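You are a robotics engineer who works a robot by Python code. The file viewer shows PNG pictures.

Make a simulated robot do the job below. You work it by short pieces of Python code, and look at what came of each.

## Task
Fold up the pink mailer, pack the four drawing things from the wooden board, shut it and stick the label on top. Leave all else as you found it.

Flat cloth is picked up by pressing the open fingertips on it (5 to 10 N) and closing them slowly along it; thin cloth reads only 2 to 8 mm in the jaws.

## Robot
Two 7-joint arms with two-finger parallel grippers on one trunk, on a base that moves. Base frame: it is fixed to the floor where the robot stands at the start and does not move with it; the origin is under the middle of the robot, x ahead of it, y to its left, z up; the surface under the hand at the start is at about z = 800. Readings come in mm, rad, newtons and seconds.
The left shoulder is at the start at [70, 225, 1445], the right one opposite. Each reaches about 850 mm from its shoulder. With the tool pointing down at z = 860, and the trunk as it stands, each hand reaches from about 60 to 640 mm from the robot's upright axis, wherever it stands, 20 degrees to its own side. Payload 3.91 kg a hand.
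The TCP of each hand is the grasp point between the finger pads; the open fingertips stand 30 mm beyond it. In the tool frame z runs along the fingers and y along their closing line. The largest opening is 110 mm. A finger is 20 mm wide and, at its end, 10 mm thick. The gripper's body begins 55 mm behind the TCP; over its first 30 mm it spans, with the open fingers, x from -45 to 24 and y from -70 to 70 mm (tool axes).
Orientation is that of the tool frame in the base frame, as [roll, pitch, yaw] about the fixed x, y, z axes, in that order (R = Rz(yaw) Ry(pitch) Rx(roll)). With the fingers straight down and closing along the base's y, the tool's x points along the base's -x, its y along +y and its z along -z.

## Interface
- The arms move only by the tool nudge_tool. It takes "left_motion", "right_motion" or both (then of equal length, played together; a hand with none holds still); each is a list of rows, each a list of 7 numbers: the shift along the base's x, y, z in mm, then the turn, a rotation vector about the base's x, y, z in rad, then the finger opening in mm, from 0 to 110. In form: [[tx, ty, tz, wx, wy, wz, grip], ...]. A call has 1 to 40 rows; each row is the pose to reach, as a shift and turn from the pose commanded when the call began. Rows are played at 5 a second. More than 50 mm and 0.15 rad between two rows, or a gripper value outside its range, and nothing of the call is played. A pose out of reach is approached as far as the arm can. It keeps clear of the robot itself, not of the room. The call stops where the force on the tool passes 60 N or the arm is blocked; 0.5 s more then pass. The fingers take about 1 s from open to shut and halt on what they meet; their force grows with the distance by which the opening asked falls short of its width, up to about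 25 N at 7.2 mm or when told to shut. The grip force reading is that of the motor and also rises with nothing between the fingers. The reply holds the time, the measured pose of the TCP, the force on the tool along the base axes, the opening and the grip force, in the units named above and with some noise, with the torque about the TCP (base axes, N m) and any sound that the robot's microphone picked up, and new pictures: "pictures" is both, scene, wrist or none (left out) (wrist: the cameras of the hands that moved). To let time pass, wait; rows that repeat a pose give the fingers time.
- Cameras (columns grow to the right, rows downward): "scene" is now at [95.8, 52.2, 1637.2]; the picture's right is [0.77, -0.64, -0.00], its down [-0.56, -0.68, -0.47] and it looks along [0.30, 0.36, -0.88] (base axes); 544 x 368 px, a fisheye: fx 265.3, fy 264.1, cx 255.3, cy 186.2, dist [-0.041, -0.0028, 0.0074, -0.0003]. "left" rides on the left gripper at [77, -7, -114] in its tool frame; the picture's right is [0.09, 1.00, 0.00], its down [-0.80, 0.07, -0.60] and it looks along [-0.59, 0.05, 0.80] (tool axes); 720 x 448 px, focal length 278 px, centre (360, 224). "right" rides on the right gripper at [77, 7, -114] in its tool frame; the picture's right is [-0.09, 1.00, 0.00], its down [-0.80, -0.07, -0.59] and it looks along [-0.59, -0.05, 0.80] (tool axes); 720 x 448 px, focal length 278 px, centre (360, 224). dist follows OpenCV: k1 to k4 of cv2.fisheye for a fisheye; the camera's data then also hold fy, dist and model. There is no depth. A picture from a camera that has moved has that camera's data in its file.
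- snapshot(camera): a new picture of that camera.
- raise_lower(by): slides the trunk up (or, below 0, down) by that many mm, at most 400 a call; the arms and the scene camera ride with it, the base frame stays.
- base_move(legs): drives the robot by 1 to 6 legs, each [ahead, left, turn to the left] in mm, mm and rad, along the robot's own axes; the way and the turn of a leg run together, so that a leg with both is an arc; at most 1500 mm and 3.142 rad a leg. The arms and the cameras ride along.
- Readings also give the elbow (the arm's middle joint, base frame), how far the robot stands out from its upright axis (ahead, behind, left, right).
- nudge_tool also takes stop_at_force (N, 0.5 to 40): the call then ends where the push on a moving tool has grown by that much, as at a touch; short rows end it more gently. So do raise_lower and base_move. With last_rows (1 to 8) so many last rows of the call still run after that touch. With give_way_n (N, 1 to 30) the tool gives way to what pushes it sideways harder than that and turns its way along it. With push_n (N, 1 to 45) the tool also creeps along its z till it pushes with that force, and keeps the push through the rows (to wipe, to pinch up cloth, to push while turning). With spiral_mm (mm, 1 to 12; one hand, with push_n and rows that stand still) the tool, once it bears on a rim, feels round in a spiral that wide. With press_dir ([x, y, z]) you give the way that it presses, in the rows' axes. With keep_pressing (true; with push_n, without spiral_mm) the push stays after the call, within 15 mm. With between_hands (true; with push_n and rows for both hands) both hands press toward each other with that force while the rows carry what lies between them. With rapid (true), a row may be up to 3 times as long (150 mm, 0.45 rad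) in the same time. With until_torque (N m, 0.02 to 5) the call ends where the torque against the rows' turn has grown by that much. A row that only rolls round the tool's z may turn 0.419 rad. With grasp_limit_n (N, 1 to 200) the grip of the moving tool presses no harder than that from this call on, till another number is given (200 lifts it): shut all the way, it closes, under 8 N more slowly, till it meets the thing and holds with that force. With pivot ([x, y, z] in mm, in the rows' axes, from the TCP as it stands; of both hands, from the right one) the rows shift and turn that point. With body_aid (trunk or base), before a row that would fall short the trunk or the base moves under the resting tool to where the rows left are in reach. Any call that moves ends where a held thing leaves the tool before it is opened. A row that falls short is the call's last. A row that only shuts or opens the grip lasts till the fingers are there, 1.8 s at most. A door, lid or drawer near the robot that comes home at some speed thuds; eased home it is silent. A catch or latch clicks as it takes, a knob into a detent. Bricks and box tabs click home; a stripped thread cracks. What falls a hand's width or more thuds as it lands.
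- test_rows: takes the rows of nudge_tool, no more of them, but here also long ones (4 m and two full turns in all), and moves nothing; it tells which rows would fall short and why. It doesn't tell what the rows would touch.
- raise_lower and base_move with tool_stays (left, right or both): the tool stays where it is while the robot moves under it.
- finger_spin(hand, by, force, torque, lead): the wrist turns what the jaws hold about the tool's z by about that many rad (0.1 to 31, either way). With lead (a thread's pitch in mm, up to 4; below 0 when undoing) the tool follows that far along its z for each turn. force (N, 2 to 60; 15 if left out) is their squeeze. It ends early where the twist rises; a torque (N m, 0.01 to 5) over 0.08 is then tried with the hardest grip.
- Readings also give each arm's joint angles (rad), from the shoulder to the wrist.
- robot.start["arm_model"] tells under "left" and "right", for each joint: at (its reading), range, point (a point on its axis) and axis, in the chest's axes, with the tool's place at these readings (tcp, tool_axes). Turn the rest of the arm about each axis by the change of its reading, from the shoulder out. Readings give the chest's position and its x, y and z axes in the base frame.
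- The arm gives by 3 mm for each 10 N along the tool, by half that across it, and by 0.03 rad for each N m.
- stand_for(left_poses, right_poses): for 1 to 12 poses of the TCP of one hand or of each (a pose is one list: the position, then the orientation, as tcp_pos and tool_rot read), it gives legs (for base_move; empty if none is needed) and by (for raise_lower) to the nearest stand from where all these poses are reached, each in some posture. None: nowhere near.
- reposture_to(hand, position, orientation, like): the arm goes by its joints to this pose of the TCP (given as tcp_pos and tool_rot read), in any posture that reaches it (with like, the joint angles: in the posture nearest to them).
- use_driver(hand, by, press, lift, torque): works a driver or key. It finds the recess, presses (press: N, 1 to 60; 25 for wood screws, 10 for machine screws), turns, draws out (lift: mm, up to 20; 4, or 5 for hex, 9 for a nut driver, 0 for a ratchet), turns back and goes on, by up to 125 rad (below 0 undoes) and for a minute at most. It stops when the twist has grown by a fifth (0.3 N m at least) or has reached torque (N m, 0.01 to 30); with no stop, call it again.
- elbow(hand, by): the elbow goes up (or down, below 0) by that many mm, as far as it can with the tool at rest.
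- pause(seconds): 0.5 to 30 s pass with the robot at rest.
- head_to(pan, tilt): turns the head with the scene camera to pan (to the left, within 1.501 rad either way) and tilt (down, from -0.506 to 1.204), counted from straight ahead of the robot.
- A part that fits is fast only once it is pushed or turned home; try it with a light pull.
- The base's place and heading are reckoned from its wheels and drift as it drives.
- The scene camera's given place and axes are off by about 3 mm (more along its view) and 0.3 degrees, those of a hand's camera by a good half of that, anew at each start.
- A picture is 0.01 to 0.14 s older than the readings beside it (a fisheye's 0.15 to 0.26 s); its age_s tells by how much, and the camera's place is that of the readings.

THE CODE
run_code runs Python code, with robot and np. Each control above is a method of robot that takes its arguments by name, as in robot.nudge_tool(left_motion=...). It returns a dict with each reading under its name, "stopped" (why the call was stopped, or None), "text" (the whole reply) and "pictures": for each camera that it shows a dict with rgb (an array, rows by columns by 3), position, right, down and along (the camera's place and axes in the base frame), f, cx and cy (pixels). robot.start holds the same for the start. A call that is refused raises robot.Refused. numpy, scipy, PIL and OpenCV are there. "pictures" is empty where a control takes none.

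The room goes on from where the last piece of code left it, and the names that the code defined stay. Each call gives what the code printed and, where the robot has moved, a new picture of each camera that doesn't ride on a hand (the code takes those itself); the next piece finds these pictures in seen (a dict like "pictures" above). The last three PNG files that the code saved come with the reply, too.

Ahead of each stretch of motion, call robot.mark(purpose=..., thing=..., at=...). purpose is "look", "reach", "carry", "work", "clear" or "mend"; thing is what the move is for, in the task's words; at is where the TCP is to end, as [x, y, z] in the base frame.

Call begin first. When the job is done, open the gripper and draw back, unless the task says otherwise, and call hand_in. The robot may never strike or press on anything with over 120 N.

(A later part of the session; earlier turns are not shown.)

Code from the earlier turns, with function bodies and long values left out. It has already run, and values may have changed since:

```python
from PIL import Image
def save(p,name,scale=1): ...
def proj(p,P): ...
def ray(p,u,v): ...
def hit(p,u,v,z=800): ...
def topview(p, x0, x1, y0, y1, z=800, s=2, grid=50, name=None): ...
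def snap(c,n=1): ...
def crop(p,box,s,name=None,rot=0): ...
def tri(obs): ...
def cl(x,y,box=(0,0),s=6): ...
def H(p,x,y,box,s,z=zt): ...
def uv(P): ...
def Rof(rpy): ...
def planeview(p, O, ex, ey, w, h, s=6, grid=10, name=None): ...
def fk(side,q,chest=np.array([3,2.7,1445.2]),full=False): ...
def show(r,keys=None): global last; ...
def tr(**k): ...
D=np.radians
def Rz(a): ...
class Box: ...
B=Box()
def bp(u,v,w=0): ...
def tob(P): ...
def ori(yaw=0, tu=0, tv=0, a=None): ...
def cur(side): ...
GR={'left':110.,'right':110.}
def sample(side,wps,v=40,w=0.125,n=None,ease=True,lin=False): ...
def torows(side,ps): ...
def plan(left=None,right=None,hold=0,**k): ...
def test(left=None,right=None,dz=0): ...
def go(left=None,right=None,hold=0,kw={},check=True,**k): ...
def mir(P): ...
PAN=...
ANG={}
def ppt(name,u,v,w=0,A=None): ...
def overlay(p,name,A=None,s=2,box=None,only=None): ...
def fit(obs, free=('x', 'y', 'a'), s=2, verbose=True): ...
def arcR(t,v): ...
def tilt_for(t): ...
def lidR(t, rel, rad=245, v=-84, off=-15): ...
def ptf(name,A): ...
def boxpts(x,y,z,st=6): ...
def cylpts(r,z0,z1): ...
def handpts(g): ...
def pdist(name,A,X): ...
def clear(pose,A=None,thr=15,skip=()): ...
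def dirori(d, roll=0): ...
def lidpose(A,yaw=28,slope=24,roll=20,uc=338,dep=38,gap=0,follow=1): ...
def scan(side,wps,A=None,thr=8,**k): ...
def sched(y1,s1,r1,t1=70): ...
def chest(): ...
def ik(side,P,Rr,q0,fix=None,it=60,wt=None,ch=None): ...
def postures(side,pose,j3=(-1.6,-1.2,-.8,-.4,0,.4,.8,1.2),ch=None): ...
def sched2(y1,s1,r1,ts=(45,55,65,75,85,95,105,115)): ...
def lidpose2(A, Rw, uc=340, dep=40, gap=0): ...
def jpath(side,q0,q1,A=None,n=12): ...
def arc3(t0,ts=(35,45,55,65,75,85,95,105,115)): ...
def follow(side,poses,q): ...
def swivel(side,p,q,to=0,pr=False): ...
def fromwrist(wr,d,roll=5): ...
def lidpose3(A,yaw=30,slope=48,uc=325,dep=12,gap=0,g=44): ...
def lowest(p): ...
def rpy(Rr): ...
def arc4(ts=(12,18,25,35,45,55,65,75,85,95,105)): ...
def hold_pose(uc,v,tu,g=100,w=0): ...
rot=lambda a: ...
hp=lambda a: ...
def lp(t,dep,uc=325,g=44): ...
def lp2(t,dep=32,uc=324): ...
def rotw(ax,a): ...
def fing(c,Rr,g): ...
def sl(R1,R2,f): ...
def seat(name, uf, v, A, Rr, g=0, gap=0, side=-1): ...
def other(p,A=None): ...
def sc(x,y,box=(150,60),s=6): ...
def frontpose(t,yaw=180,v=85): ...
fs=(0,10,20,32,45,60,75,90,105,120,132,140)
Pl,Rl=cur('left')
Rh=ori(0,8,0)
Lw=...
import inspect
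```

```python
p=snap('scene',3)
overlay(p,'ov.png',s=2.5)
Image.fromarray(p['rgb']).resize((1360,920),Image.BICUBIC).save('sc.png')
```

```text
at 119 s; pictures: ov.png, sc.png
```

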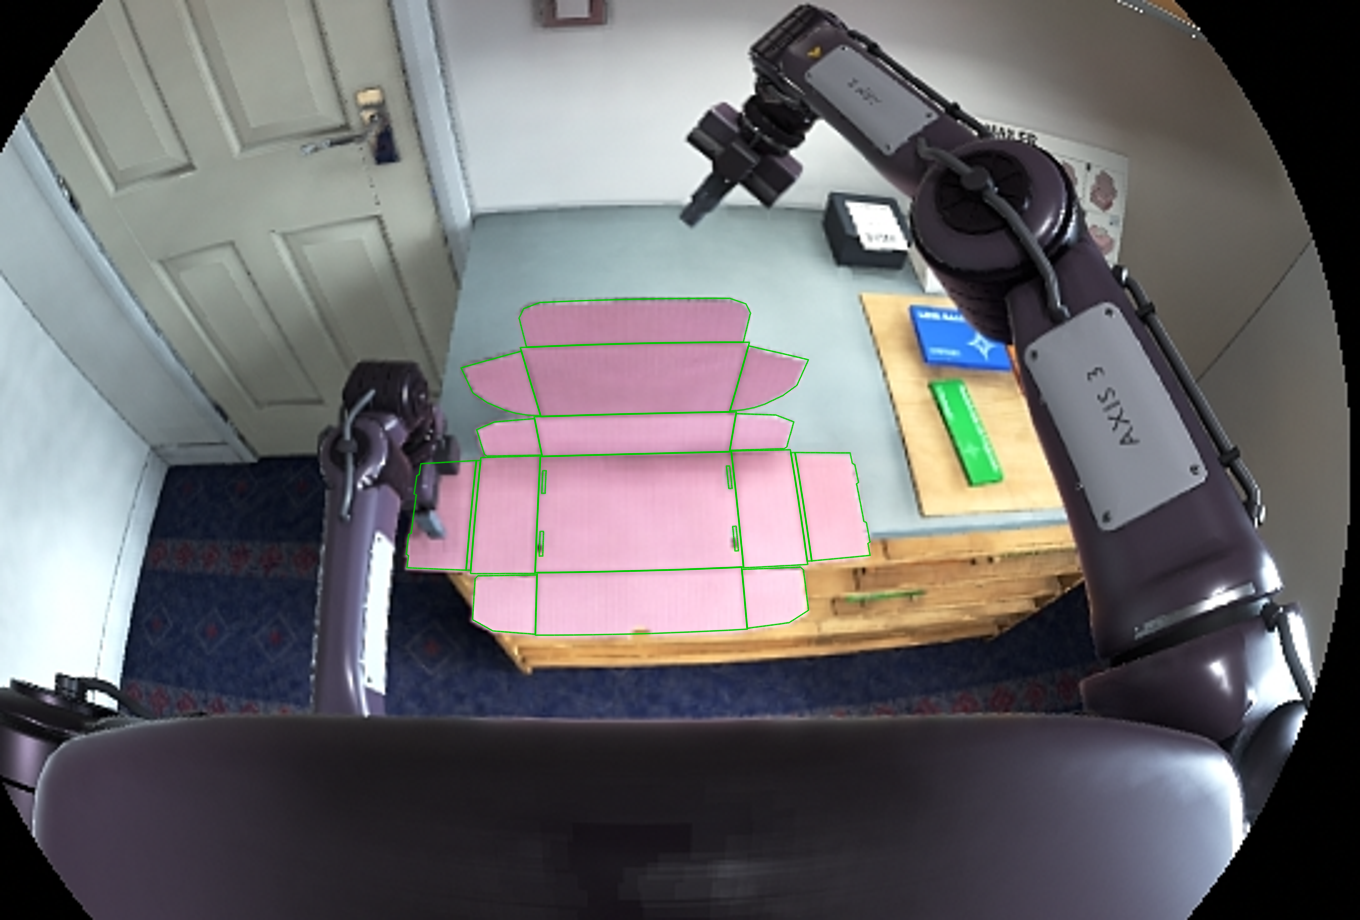

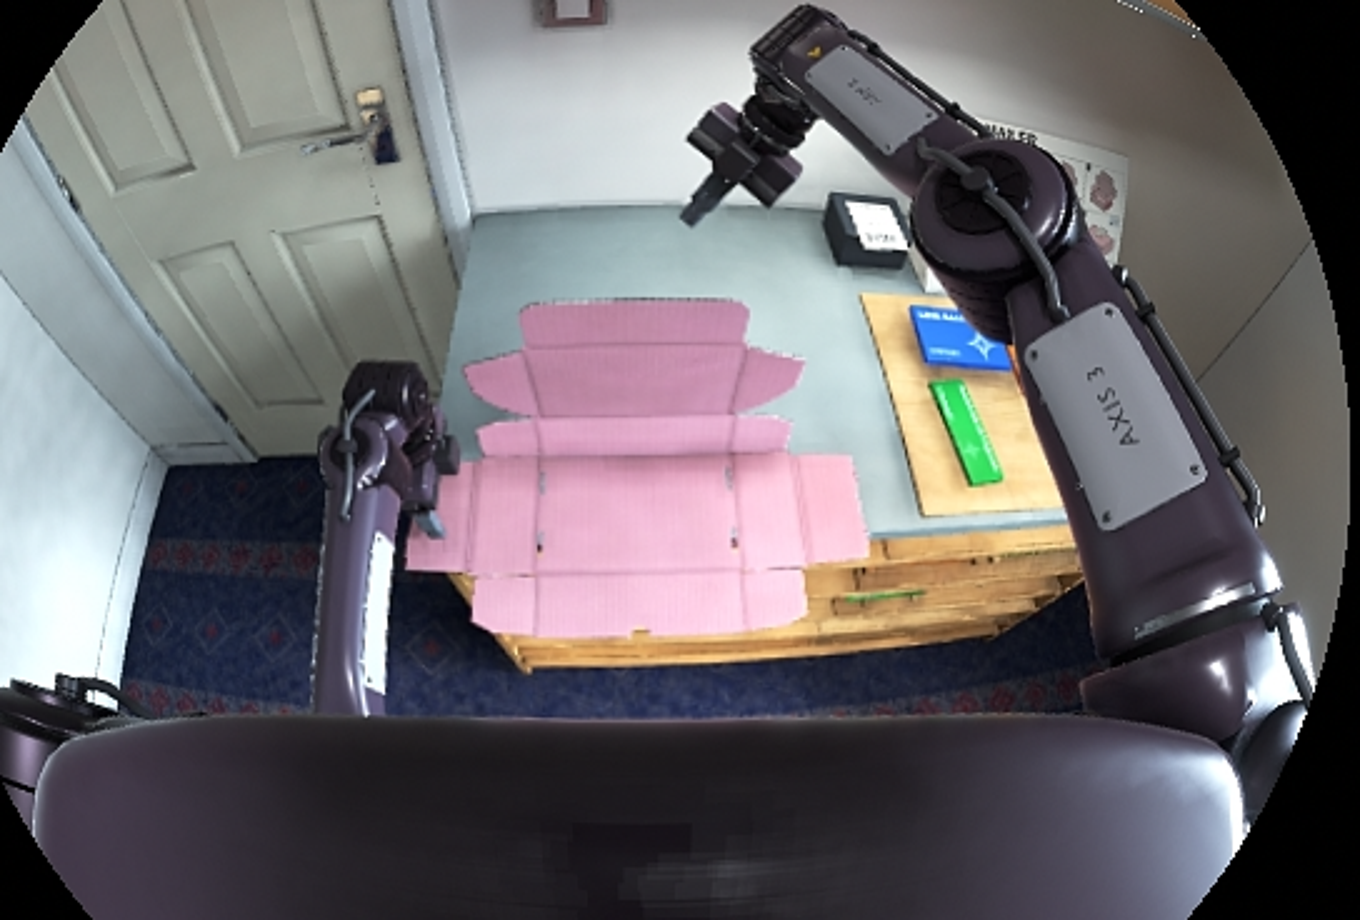

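```python
Rh=ori(0,8,0);PL,RL=cur('left');PR,RR=cur('right')
wl=[(PL+[-3,0,22],RL,80,15),(bp(-22,205,50),sl(RL,Rh,.3),70),(bp(-25,140,45),sl(RL,Rh,.75),60),(bp(-5,75,25),Rh,60),(bp(6,62,6),Rh,60,15)]
scan('left',wl,thr=15)
yaw=90
f0=frontpose(0,yaw,-85)
print(tob(f0[0]))
wr=[(bp(200,-215,215),sl(RR,f0[1],.2),0),(bp(20,-255,150),sl(RR,f0[1],.55),0),(bp(-150,-180,60),sl(RR,f0[1],.9),0),(f0[0]+[-42,-15,2],f0[1],0),(f0[0]+[-20,0,-6],f0[1],0)]
scan('right',wr,thr=20)
m=plan(wl,wr);print(len(m['left_motion']),tr(**m))
for t in fs:
    A=dict(ANG,F=t);pz=frontpose(t,yaw,-85);print(t,tob(pz[0]).round(),clear(pz,A,15),clear((bp(6,62,0),Rh,60),A,12,skip=('base',)))
```

```text
row 1 [ 19. 235.   7.] {'fing-IL': 7.1}
  row 18 [ 3. 64. 12.] {'fing-base': 10.1}
  row 19 [ 6. 62.  6.] {'fing-base': 4.6}
[-145.75735931  -85.          -21.38477631]
  row 20 [-166.  -84.  -27.] {'fing-F': 18.7}
20 every row is in reach
0 [-146.  -85.  -21.] {'fing-F': 1.2} {}
10 [-145.  -85.   -9.] {'fing-F': 1.1} {}
20 [-142.  -85.    4.] {'fing-F': 0.9} {}
32 [-136.  -85.   18.] {'fing-F': 0.7} {}
45 [-126.  -85.   32.] {'fing-F': 0.5} {}
60 [-115.  -85.   42.] {'fing-F': 0.5} {}
75 [-102.  -85.   50.] {'fing-F': 0.5} {}
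90 [-87. -85.  54.] {'fing-F': 0.5} {}
105 [-72. -85.  55.] {'fing-F': 0.5} {}
120 [-57. -85.  51.] {'fing-F': 0.5} {}
132 [-46. -85.  45.] {'fing-F': 0.5} {}
140 [-39. -85.  40.] {'fing-F': 0.5} {'fing-F': 9.0}
at 119 s; pictures: scene
```

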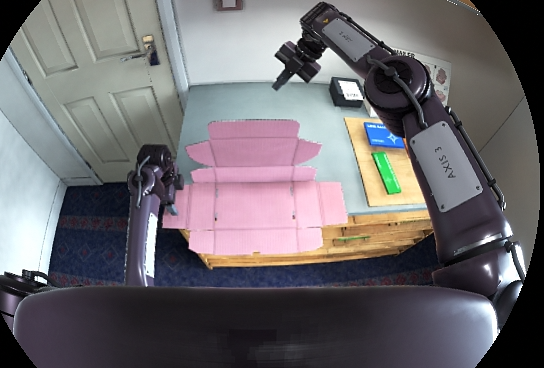

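```python
robot.mark(purpose='reach',thing='front wall of the pink mailer',at=list(map(float,wr[-1][0]-30*f0[1][:,2])))
r=go(wl,wr,kw=dict(pictures='wrist'))
pl=r['pictures']['left'];pr=r['pictures']['right']
overlay(pl,'l.png',s=1.5);overlay(pr,'r.png',s=1.5)
```

```text
rows 20
t 125.1 stopped: None
left [335.9, 432.3, 833.7] [-3.142, 0.137, -3.111] F [-6.3, 6.1, 19.4] T [0.15, 0.29, -0.04] open 60.3 0.7 q [0.143, -0.054, -0.611, 1.504, 1.019, -1.52, -0.382] elb [8.2, 567.5, 1013.7]
right [153.5, 278.8, 796.6] [-2.355, -0.003, -1.537] F [0.1, -0.2, -0.2] T [0.01, 0.01, 0.05] open 0.1 19.1 q [0.028, 0.607, -1.616, 1.852, 1.271, -0.74, -1.124] elb [-42.6, -12.3, 1050.4]
  > left joints allow a turn about the tool's z of: [6.109, -0.175]
  > right joints allow a turn about the tool's z of: [4.887, -1.92]
  tip left [ 3.3 61.3  0.7]
  tip right [-167.2  -85.8  -27.9]
at 125 s; pictures: scene, l.png, r.png
```

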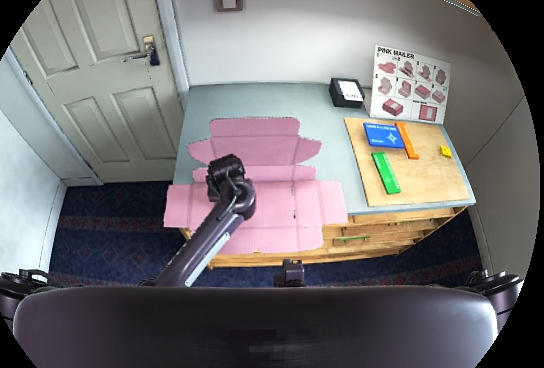

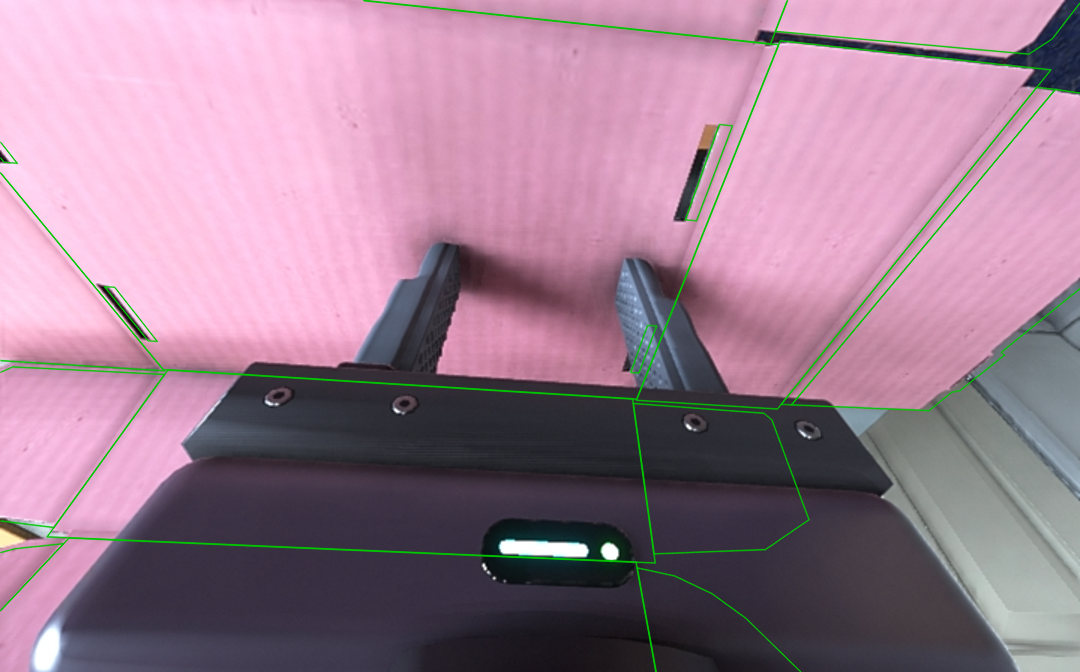

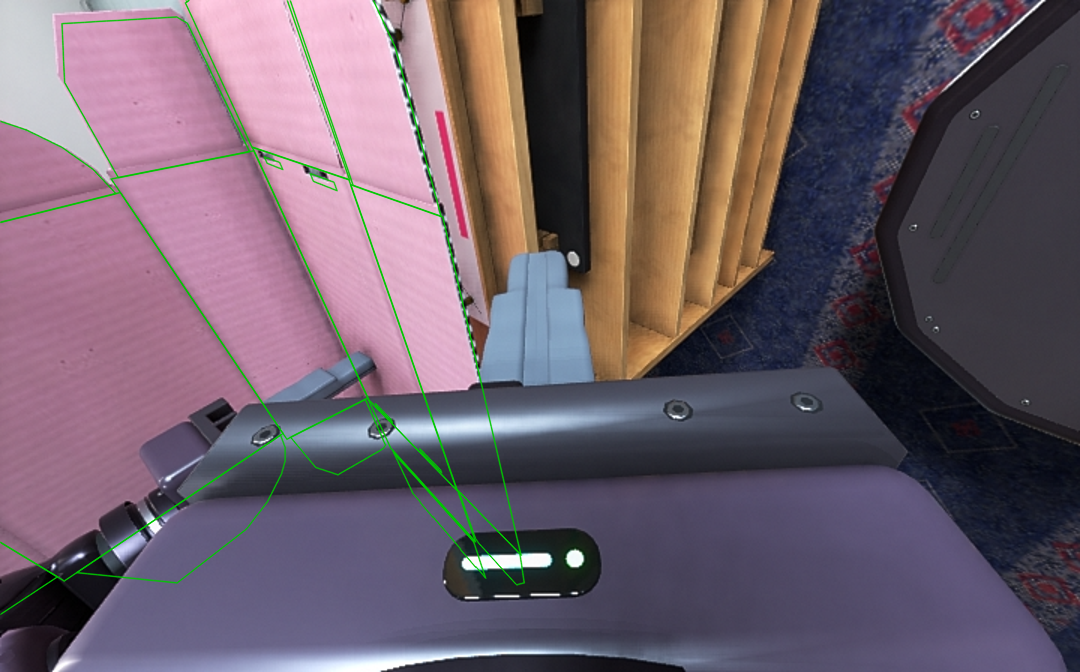

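```python
SC1=snap('scene',6)
robot.mark(purpose='work',thing='front wall of the pink mailer',at=list(map(float,frontpose(140,90,-85)[0]-30*frontpose(140,90,-85)[1][:,2])))
PL,RL=cur('left')
r=go([(PL+[0.5,-0.5,-3],RL,60)],[frontpose(0,90,-85),frontpose(8,90,-85)],v=15)
r=go(right=[frontpose(t,90,-85) for t in fs[2:]],kw=dict(stop_at_force=9,pictures='wrist'),v=20)
overlay(r['pictures']['right'],'r.png',A=dict(ANG,F=135),s=1.5)
overlay(snap('left',2),'l.png',A=dict(ANG,F=135),s=1.5)
```

```text
rows 4
t 126.4 stopped: None
left [337.2, 432.7, 834.3] [-3.142, 0.137, -3.109] F [-8.4, 5.6, 25.8] T [0.17, 0.45, 0.02] open 60.3 0.9 q [0.145, -0.059, -0.604, 1.497, 1.016, -1.517, -0.382] elb [7.2, 562.5, 1014.5]
right [175.0, 280.2, 813.7] [-2.357, -0.005, -1.537] F [-1.0, 0.3, -1.2] T [0.0, 0.02, 0.02] open 0.1 19.5 q [0.059, 0.618, -1.578, 1.901, 1.25, -0.792, -1.159] elb [-31.3, -14.3, 1049.7]
  > left joints allow a turn about the tool's z of: [6.109, -0.175]
  > right joints allow a turn about the tool's z of: [4.887, -2.094]
  tip left [ 4.6 61.6  1.3]
  tip right [-145.8  -85.2  -10.8]
rows 9
t 133.1 stopped: None
left [338.2, 432.1, 833.2] [-3.141, 0.141, -3.101] F [-3.8, 3.7, 25.3] T [0.15, 0.27, 0.28] open 60.3 0.4 q [0.147, -0.065, -0.606, 1.494, 1.018, -1.508, -0.377] elb [9.3, 561.2, 1013.6]
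right [294.0, 285.1, 871.5] [-2.825, 0.006, -1.539] F [-0.9, 1.2, 3.0] T [0.01, -0.01, 0.04] open 0.1 19.6 q [-0.079, 0.244, -0.649, 1.944, 0.438, -1.468, -1.342] elb [-52.6, 81.0, 1011.4]
  > right joints allow a turn about the tool's z of: [2.443, -2.793]
  tip right [-38.5 -84.2  39.7]
at 133 s; pictures: scene, r.png, l.png
```

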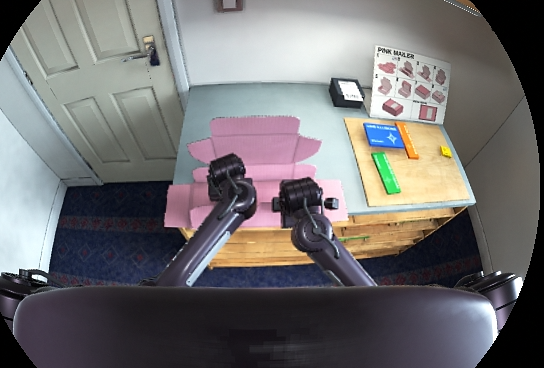

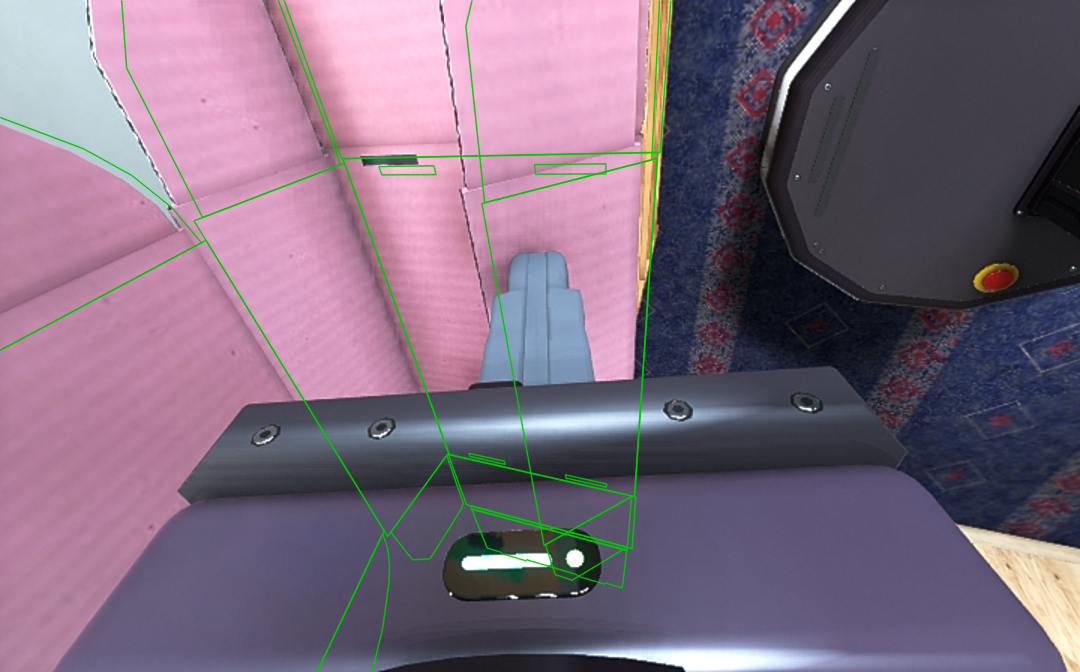

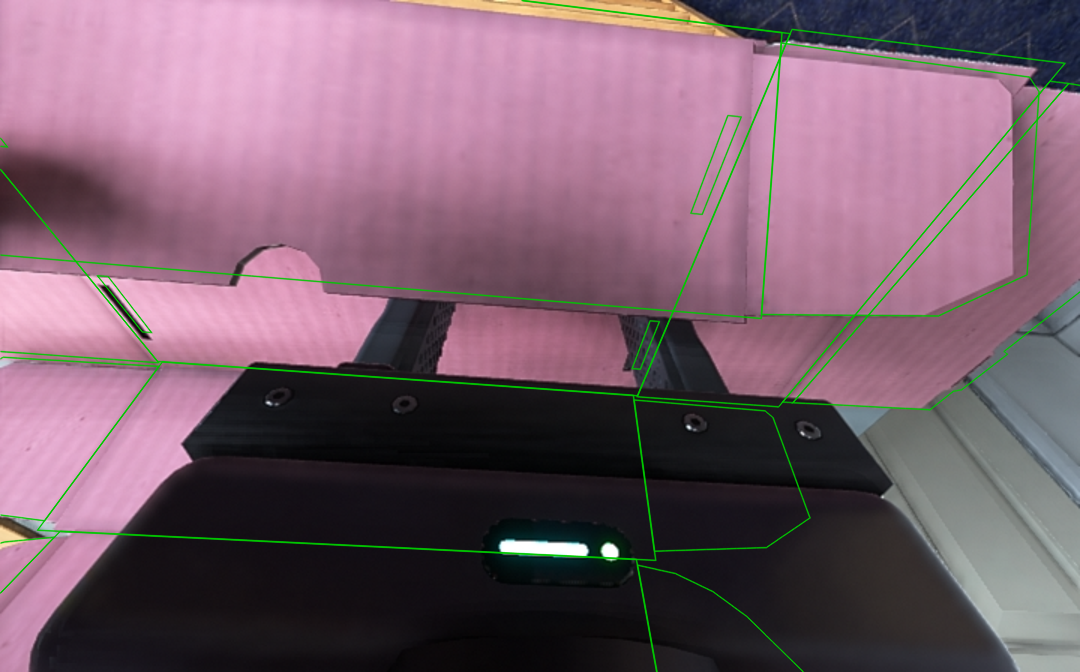

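```python
pr=r['pictures']['right'];pl=snap('left',3)
ANG['F']=135
obs=[(pr,362,160,'base',56,-111.5),(pr,417,160,'base',25,-111.5),(pr,464,188,'F',-150,-115.3,-3),(pr,174,205,'Bk',152.3,-115.3,-1.5),
(pl,746,319,'F',-150,115.3,-3),(pl,753,41,'F',-77,115.3,-3),(pl,280,288,'F',-150,0,-3),(pl,102,286,'base',25,-111.5),(pl,150,338,'base',56,-111.5),(pl,1036,69,'OL',-77.2,193)]
fit(obs,free=('x','y','a','F','Bk'),s=1.5)
overlay(pr,'r.png',s=1.5);overlay(pl,'l.png',s=1.5)
print(tob(cur('right')[0]),tob(cur('left')[0]),clear((*cur('left'),60),thr=20))
```

```text
{'x': 343.9, 'y': 365.9, 'a': 3.0, 'F': 134.9, 'Bk': 84.9} err mm [1.9 1.3 0.3 1.9 1.8 1.2 2.1 1.1 2.4 0.3]
[-44.73880319 -78.14742841  39.69146087] [ 1.94128219 66.30016037  0.19772648] {'fing-base': 0.0, 'fing-F': 8.2, 'fing-FL': 10.7, 'fing-OL': 11.1}
at 133 s; pictures: r.png, l.png
```

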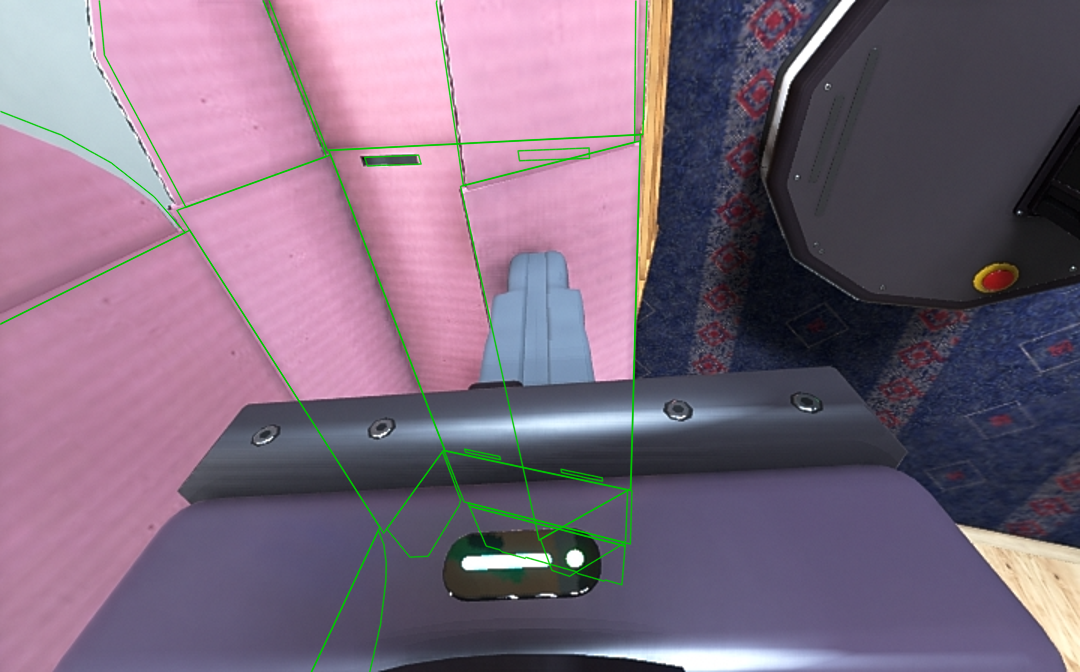

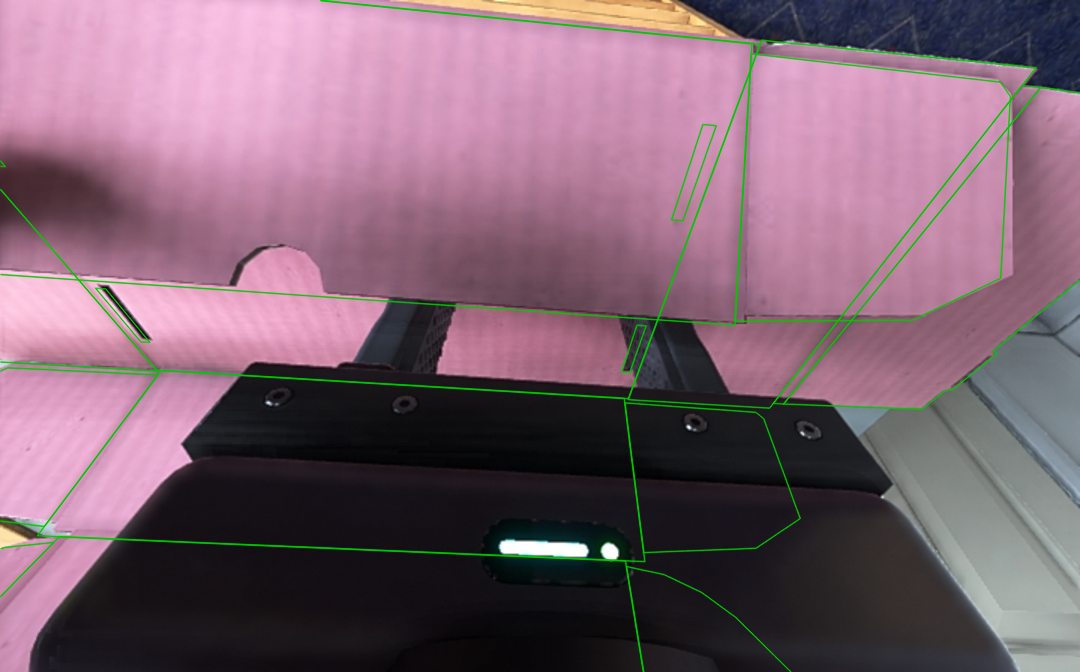

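```python
r=go(right=[frontpose(143,90,-78)],kw=dict(stop_at_force=6,pictures='wrist'),v=3)
pr=r['pictures']['right'];overlay(pr,'r.png',A=dict(ANG,F=141),s=1.5)
overlay(snap('left',2),'l.png',A=dict(ANG,F=141),s=1.5)
```

```text
rows 4
t 134.8 stopped: stopped in row 4 (right hand): the force on the tool changed by as much as was asked; the commanded pose now lies on the row's line, as far along as the tool got
left [342.9, 431.7, 834.0] [-3.141, 0.147, -3.093] F [1.5, 1.0, 4.6] T [0.01, -0.03, -0.01] open 60.0 0.4 q [0.148, -0.061, -0.609, 1.497, 1.021, -1.508, -0.372] elb [9.3, 562.8, 1013.0]
right [300.8, 286.1, 871.5] [-2.833, 0.004, -1.523] F [-0.1, 1.3, 2.3] T [0.03, -0.04, 0.0] open 0.1 19.6 q [-0.072, 0.225, -0.63, 1.929, 0.417, -1.471, -1.363] elb [-50.0, 86.8, 1010.7]
  > right joints allow a turn about the tool's z of: [2.269, -2.793]
  > stopped in row 4 (right hand): the force on the tool changed by as much as was asked; the commanded pose now lies on the row's line, as far along as the tool got
  tip right [-38.1 -77.4  39.6]
at 135 s; pictures: scene, r.png, l.png
```

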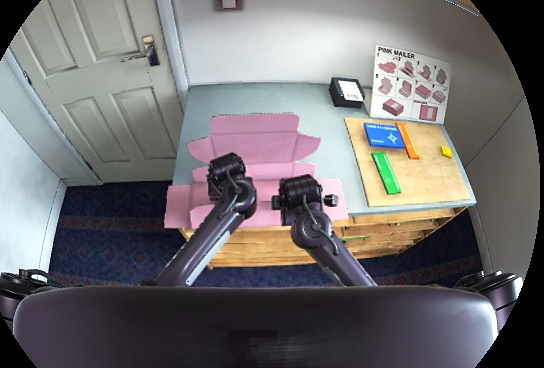

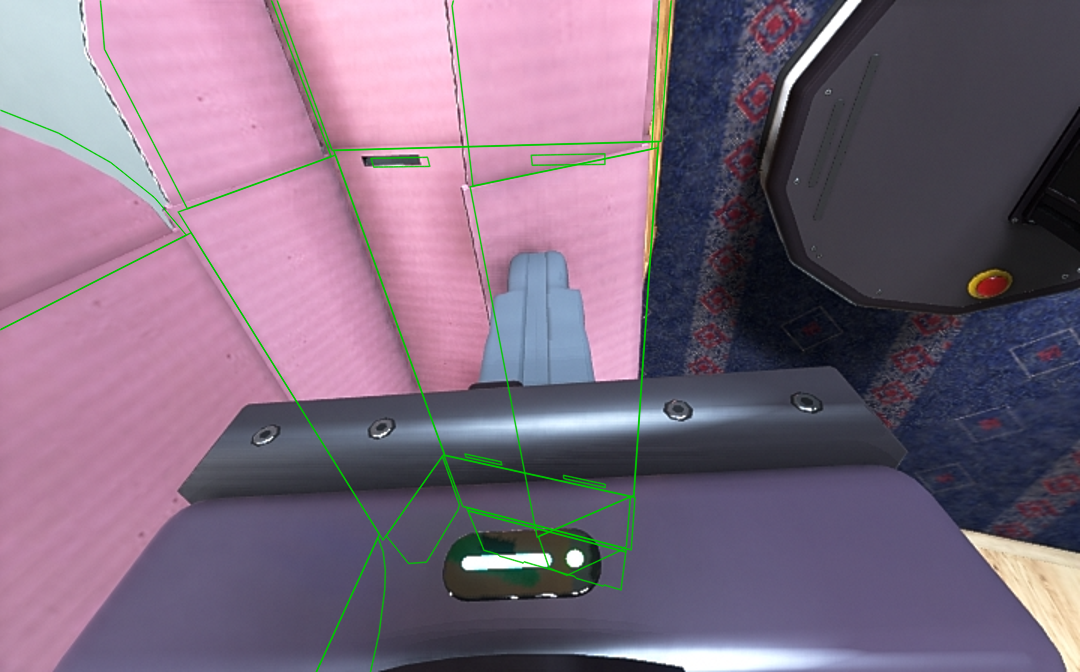

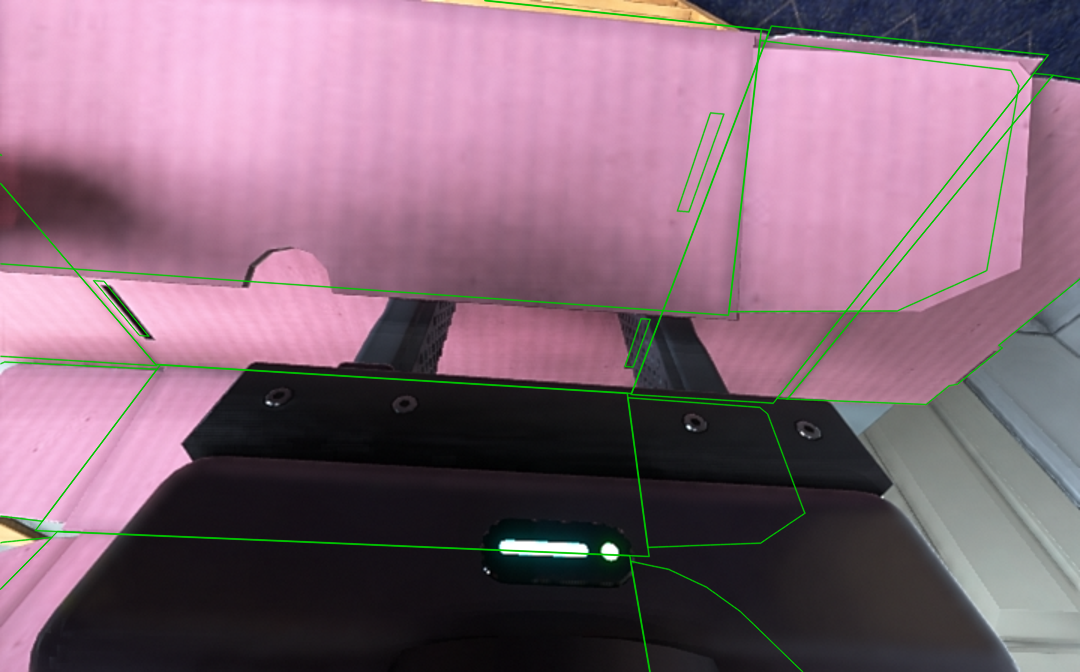

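```python
pl=snap('left',3)
obs=[(pr,363,160,'base',56,-111.5),(pr,420,160,'base',25,-111.5),(pr,466,186,'F',-150,-115.3,-3),(pr,167,207,'Bk',152.3,-115.3,-1.5),
(pl,738,316,'F',-150,115.3,-3),(pl,757,34,'F',-77,115.3,-3),(pl,289,289,'F',-150,0,-3),(pl,104,284,'base',25,-111.5),(pl,151,337,'base',56,-111.5),(pl,1036,59,'OL',-77.2,193),(pl,1021,268,'FL',-132.6,187,-3)]
fit(obs,free=('x','y','a','F','Bk','FL'),s=1.5)
overlay(pl,'l.png',s=1.5)
print(tob(cur('right')[0]),tob(cur('left')[0]),clear((*cur('left'),60),thr=20))
```

```text
{'x': 346.3, 'y': 365.1, 'a': 3.4, 'F': 138.7, 'Bk': 84.1, 'FL': -3.8} err mm [1.6 1.  0.5 1.2 1.5 0.8 1.2 1.4 2.2 0.6 0.4]
[-41.03916448 -76.0883379   39.61737017] [ 4.97718872 66.6606022   1.02355695] {'fing-base': 0.0, 'fing-F': 8.2, 'fing-FL': 10.6, 'fing-OL': 10.7}
at 135 s; pictures: l.png
```

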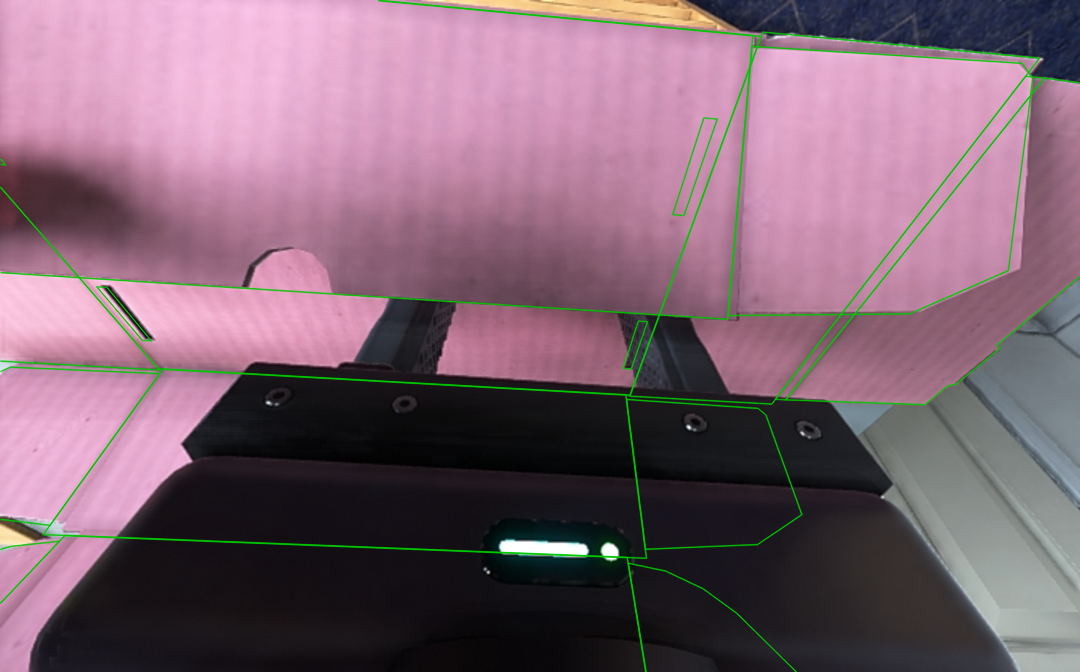

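```python
PL,RL=cur('left')
r=go([(PL+[0,0,-6],RL,60)],v=3,hold=1)
r=robot.pause(seconds=19);show(r)
ANG['FL']=0
def earpose(name,e,Rr,r=50,h=20,A=None,gap=0):
    A=dict(ANG if A is None else A);A[name]=e
    su=-1 if name[0]=='F' else 1;sv=-1 if name[1]=='R' else 1
    return seat(name,su*(76.3+h),sv*(115.3+r),A,Rr,0,gap)
A0=dict(ANG,F=87)
def frR(e): return ori(90,np.interp(e,[0,90,165],[20,3,-10]),np.interp(e,[0,90,165],[5,18,15]))
for e in (0,30,60,90,120,145,165):
    pz=earpose('FR',e,frR(e),A=A0);print(e,tob(pz[0]).round(),clear(pz,dict(A0,FR=e),15))
```

```text
rows 3
t 135.5 stopped: None
left [342.6, 431.7, 833.9] [-3.141, 0.15, -3.095] F [0.2, 3.9, 17.4] T [0.11, 0.06, 0.01] open 60.0 0.0 q [0.145, -0.068, -0.604, 1.496, 1.016, -1.496, -0.372] elb [6.2, 559.5, 1015.0]
right [300.7, 285.6, 871.9] [-2.829, 0.002, -1.521] F [-1.1, -0.1, 3.7] T [0.0, -0.05, 0.01] open 0.1 19.5 q [-0.073, 0.225, -0.628, 1.927, 0.417, -1.468, -1.363] elb [-50.9, 86.8, 1011.4]
  > left joints allow a turn about the tool's z of: [6.109, -0.349]
  tip left [ 4.8 66.7  0.9]
t 154.5 stopped: None
left [342.7, 431.4, 833.8] [-3.141, 0.149, -3.095] F [0.2, 3.3, 18.8] T [0.13, 0.06, 0.05] open 60.0 0.1 q [0.147, -0.068, -0.604, 1.494, 1.018, -1.497, -0.372] elb [10.0, 560.0, 1013.4]
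right [300.8, 285.4, 871.7] [-2.829, 0.002, -1.521] F [-0.4, -0.2, 3.7] T [-0.01, -0.05, 0.02] open 0.1 19.9 q [-0.073, 0.223, -0.627, 1.925, 0.417, -1.468, -1.365] elb [-50.9, 86.8, 1011.4]
0 [ -88. -165.   17.] {'fing-FR': 0.0}
30 [ -63. -170.   18.] {'fing-FR': 0.0, 'fing-OR': 13.5}
60 [ -43. -152.   19.] {'fing-FR': 0.0, 'fing-OR': 14.8}
90 [ -27. -128.   20.] {'fing-FR': 0.4}
120 [ -25. -102.   19.] {'fing-FR': 0.0}
145 [-38. -86.  18.] {'fing-base': 14.1, 'fing-FR': 0.0}
165 [-54. -77.  17.] {'fing-base': 12.6, 'fing-F': 13.2, 'fing-FR': 0.0}
at 155 s; pictures: scene
```

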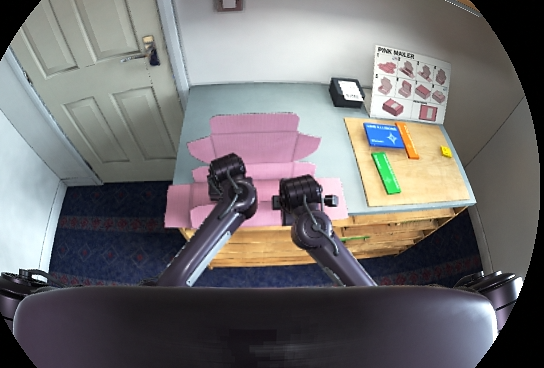

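```python
e0=earpose('FR',0,frR(0),A=A0,gap=9)
wr=[frontpose(125,90,-77)+(14,),frontpose(105,90,-78)+(18,),frontpose(85,90,-82)+(20,),(bp(-106,-115,42),ori(90,28,2),0,25),(bp(-103,-150,24),ori(90,22,5),0,25),e0+(20,)]
robot.mark(purpose='reach',thing='front right ear of the pink mailer',at=list(map(float,e0[0]-30*e0[1][:,2])))
r=go(right=wr,kw=dict(pictures='wrist'))
pr=r['pictures']['right'];pl=snap('left',3)
overlay(pr,'r.png',A=A0,s=1.5);overlay(pl,'l.png',A=A0,s=1.5)
```

```text
rows 9
t 157.0 stopped: None
left [342.7, 431.4, 833.8] [-3.142, 0.149, -3.094] F [-0.5, 3.5, 18.2] T [0.09, 0.08, 0.0] open 60.0 0.3 q [0.145, -0.068, -0.602, 1.492, 1.016, -1.496, -0.374] elb [6.4, 561.1, 1012.2]
right [248.8, 191.0, 846.8] [-2.796, 0.086, -1.499] F [0.0, 1.0, 0.9] T [-0.01, 0.02, -0.01] open 0.1 19.2 q [-0.447, 0.176, -0.038, 2.084, -0.588, -1.21, -0.888] elb [-158.9, 90.3, 1029.5]
  > right joints allow a turn about the tool's z of: [1.396, -3.316]
  tip right [ -97.6 -165.4   15.4]
at 157 s; pictures: scene, r.png, l.png
```

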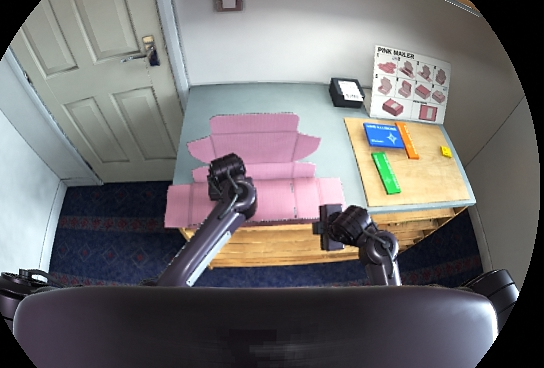

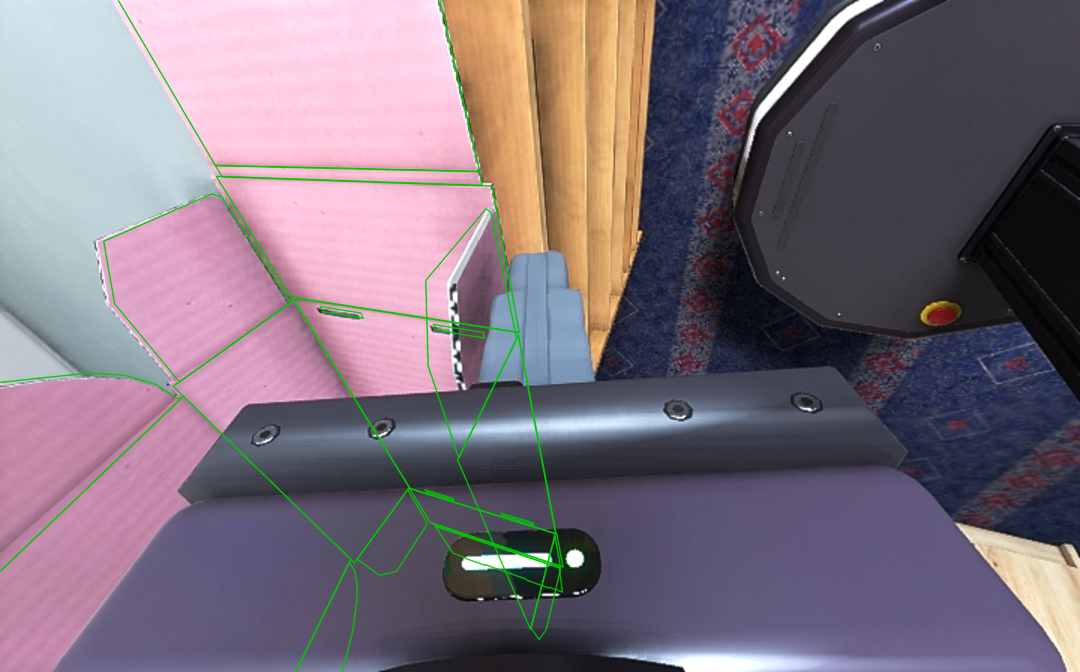

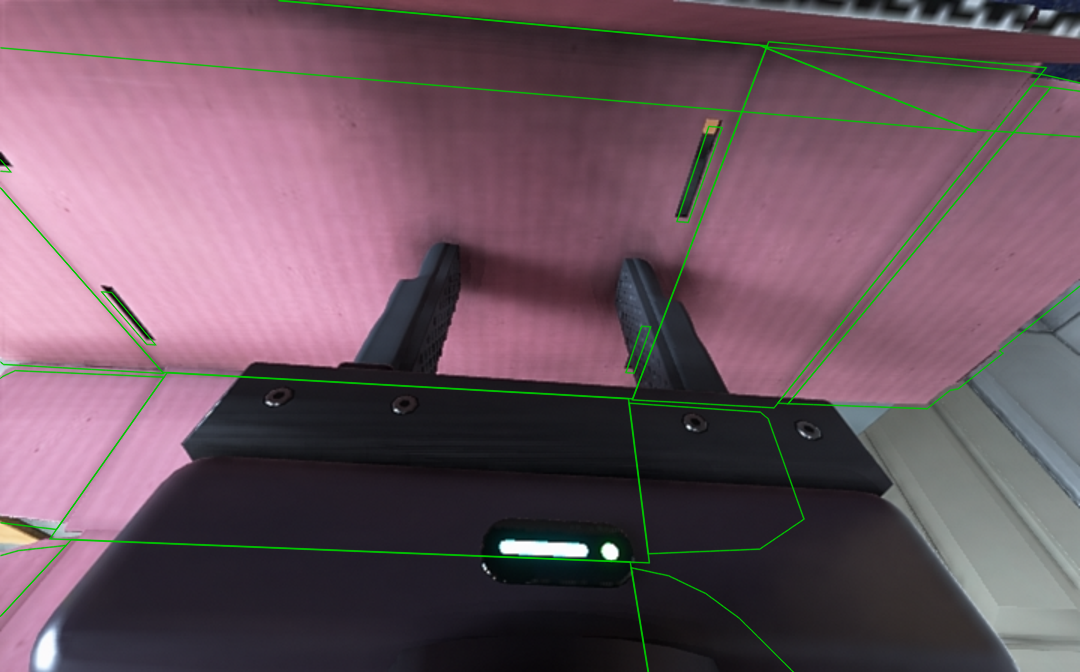

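```python
ANG['F']=80
obs=[(pr,319,309,'base',56,-111.5),(pr,362,316,'base',25,-111.5),(pr,452,286,'FR',-132.6,-187,-1.5),(pr,490,212,'FR',-83.6,-187,-1.5),(pr,97,243,'BR',132.6,-187,-1.5),(pr,492,184,'OR',-77.2,-193),
(pl,106,287,'base',25,-111.5),(pl,151,341,'base',56,-111.5),(pl,714,121,'base',-56,111.5),(pl,683,217,'base',-25,111.5)]
fit(obs,free=('x','y','a','F','Bk'),s=1.5)
overlay(pr,'r.png',s=1.5);overlay(pl,'l.png',s=1.5)
ps=snap('scene',4);overlay(ps,'ov.png',s=5,box=(155,100,365,250))
```

```text
{'x': 345.3, 'y': 365.1, 'a': 3.7, 'F': 80.1, 'Bk': 79.9} err mm [2.  0.5 1.6 1.6 1.4 0.5 1.7 1.3 0.9 0.5]
at 157 s; pictures: r.png, l.png, ov.png
```

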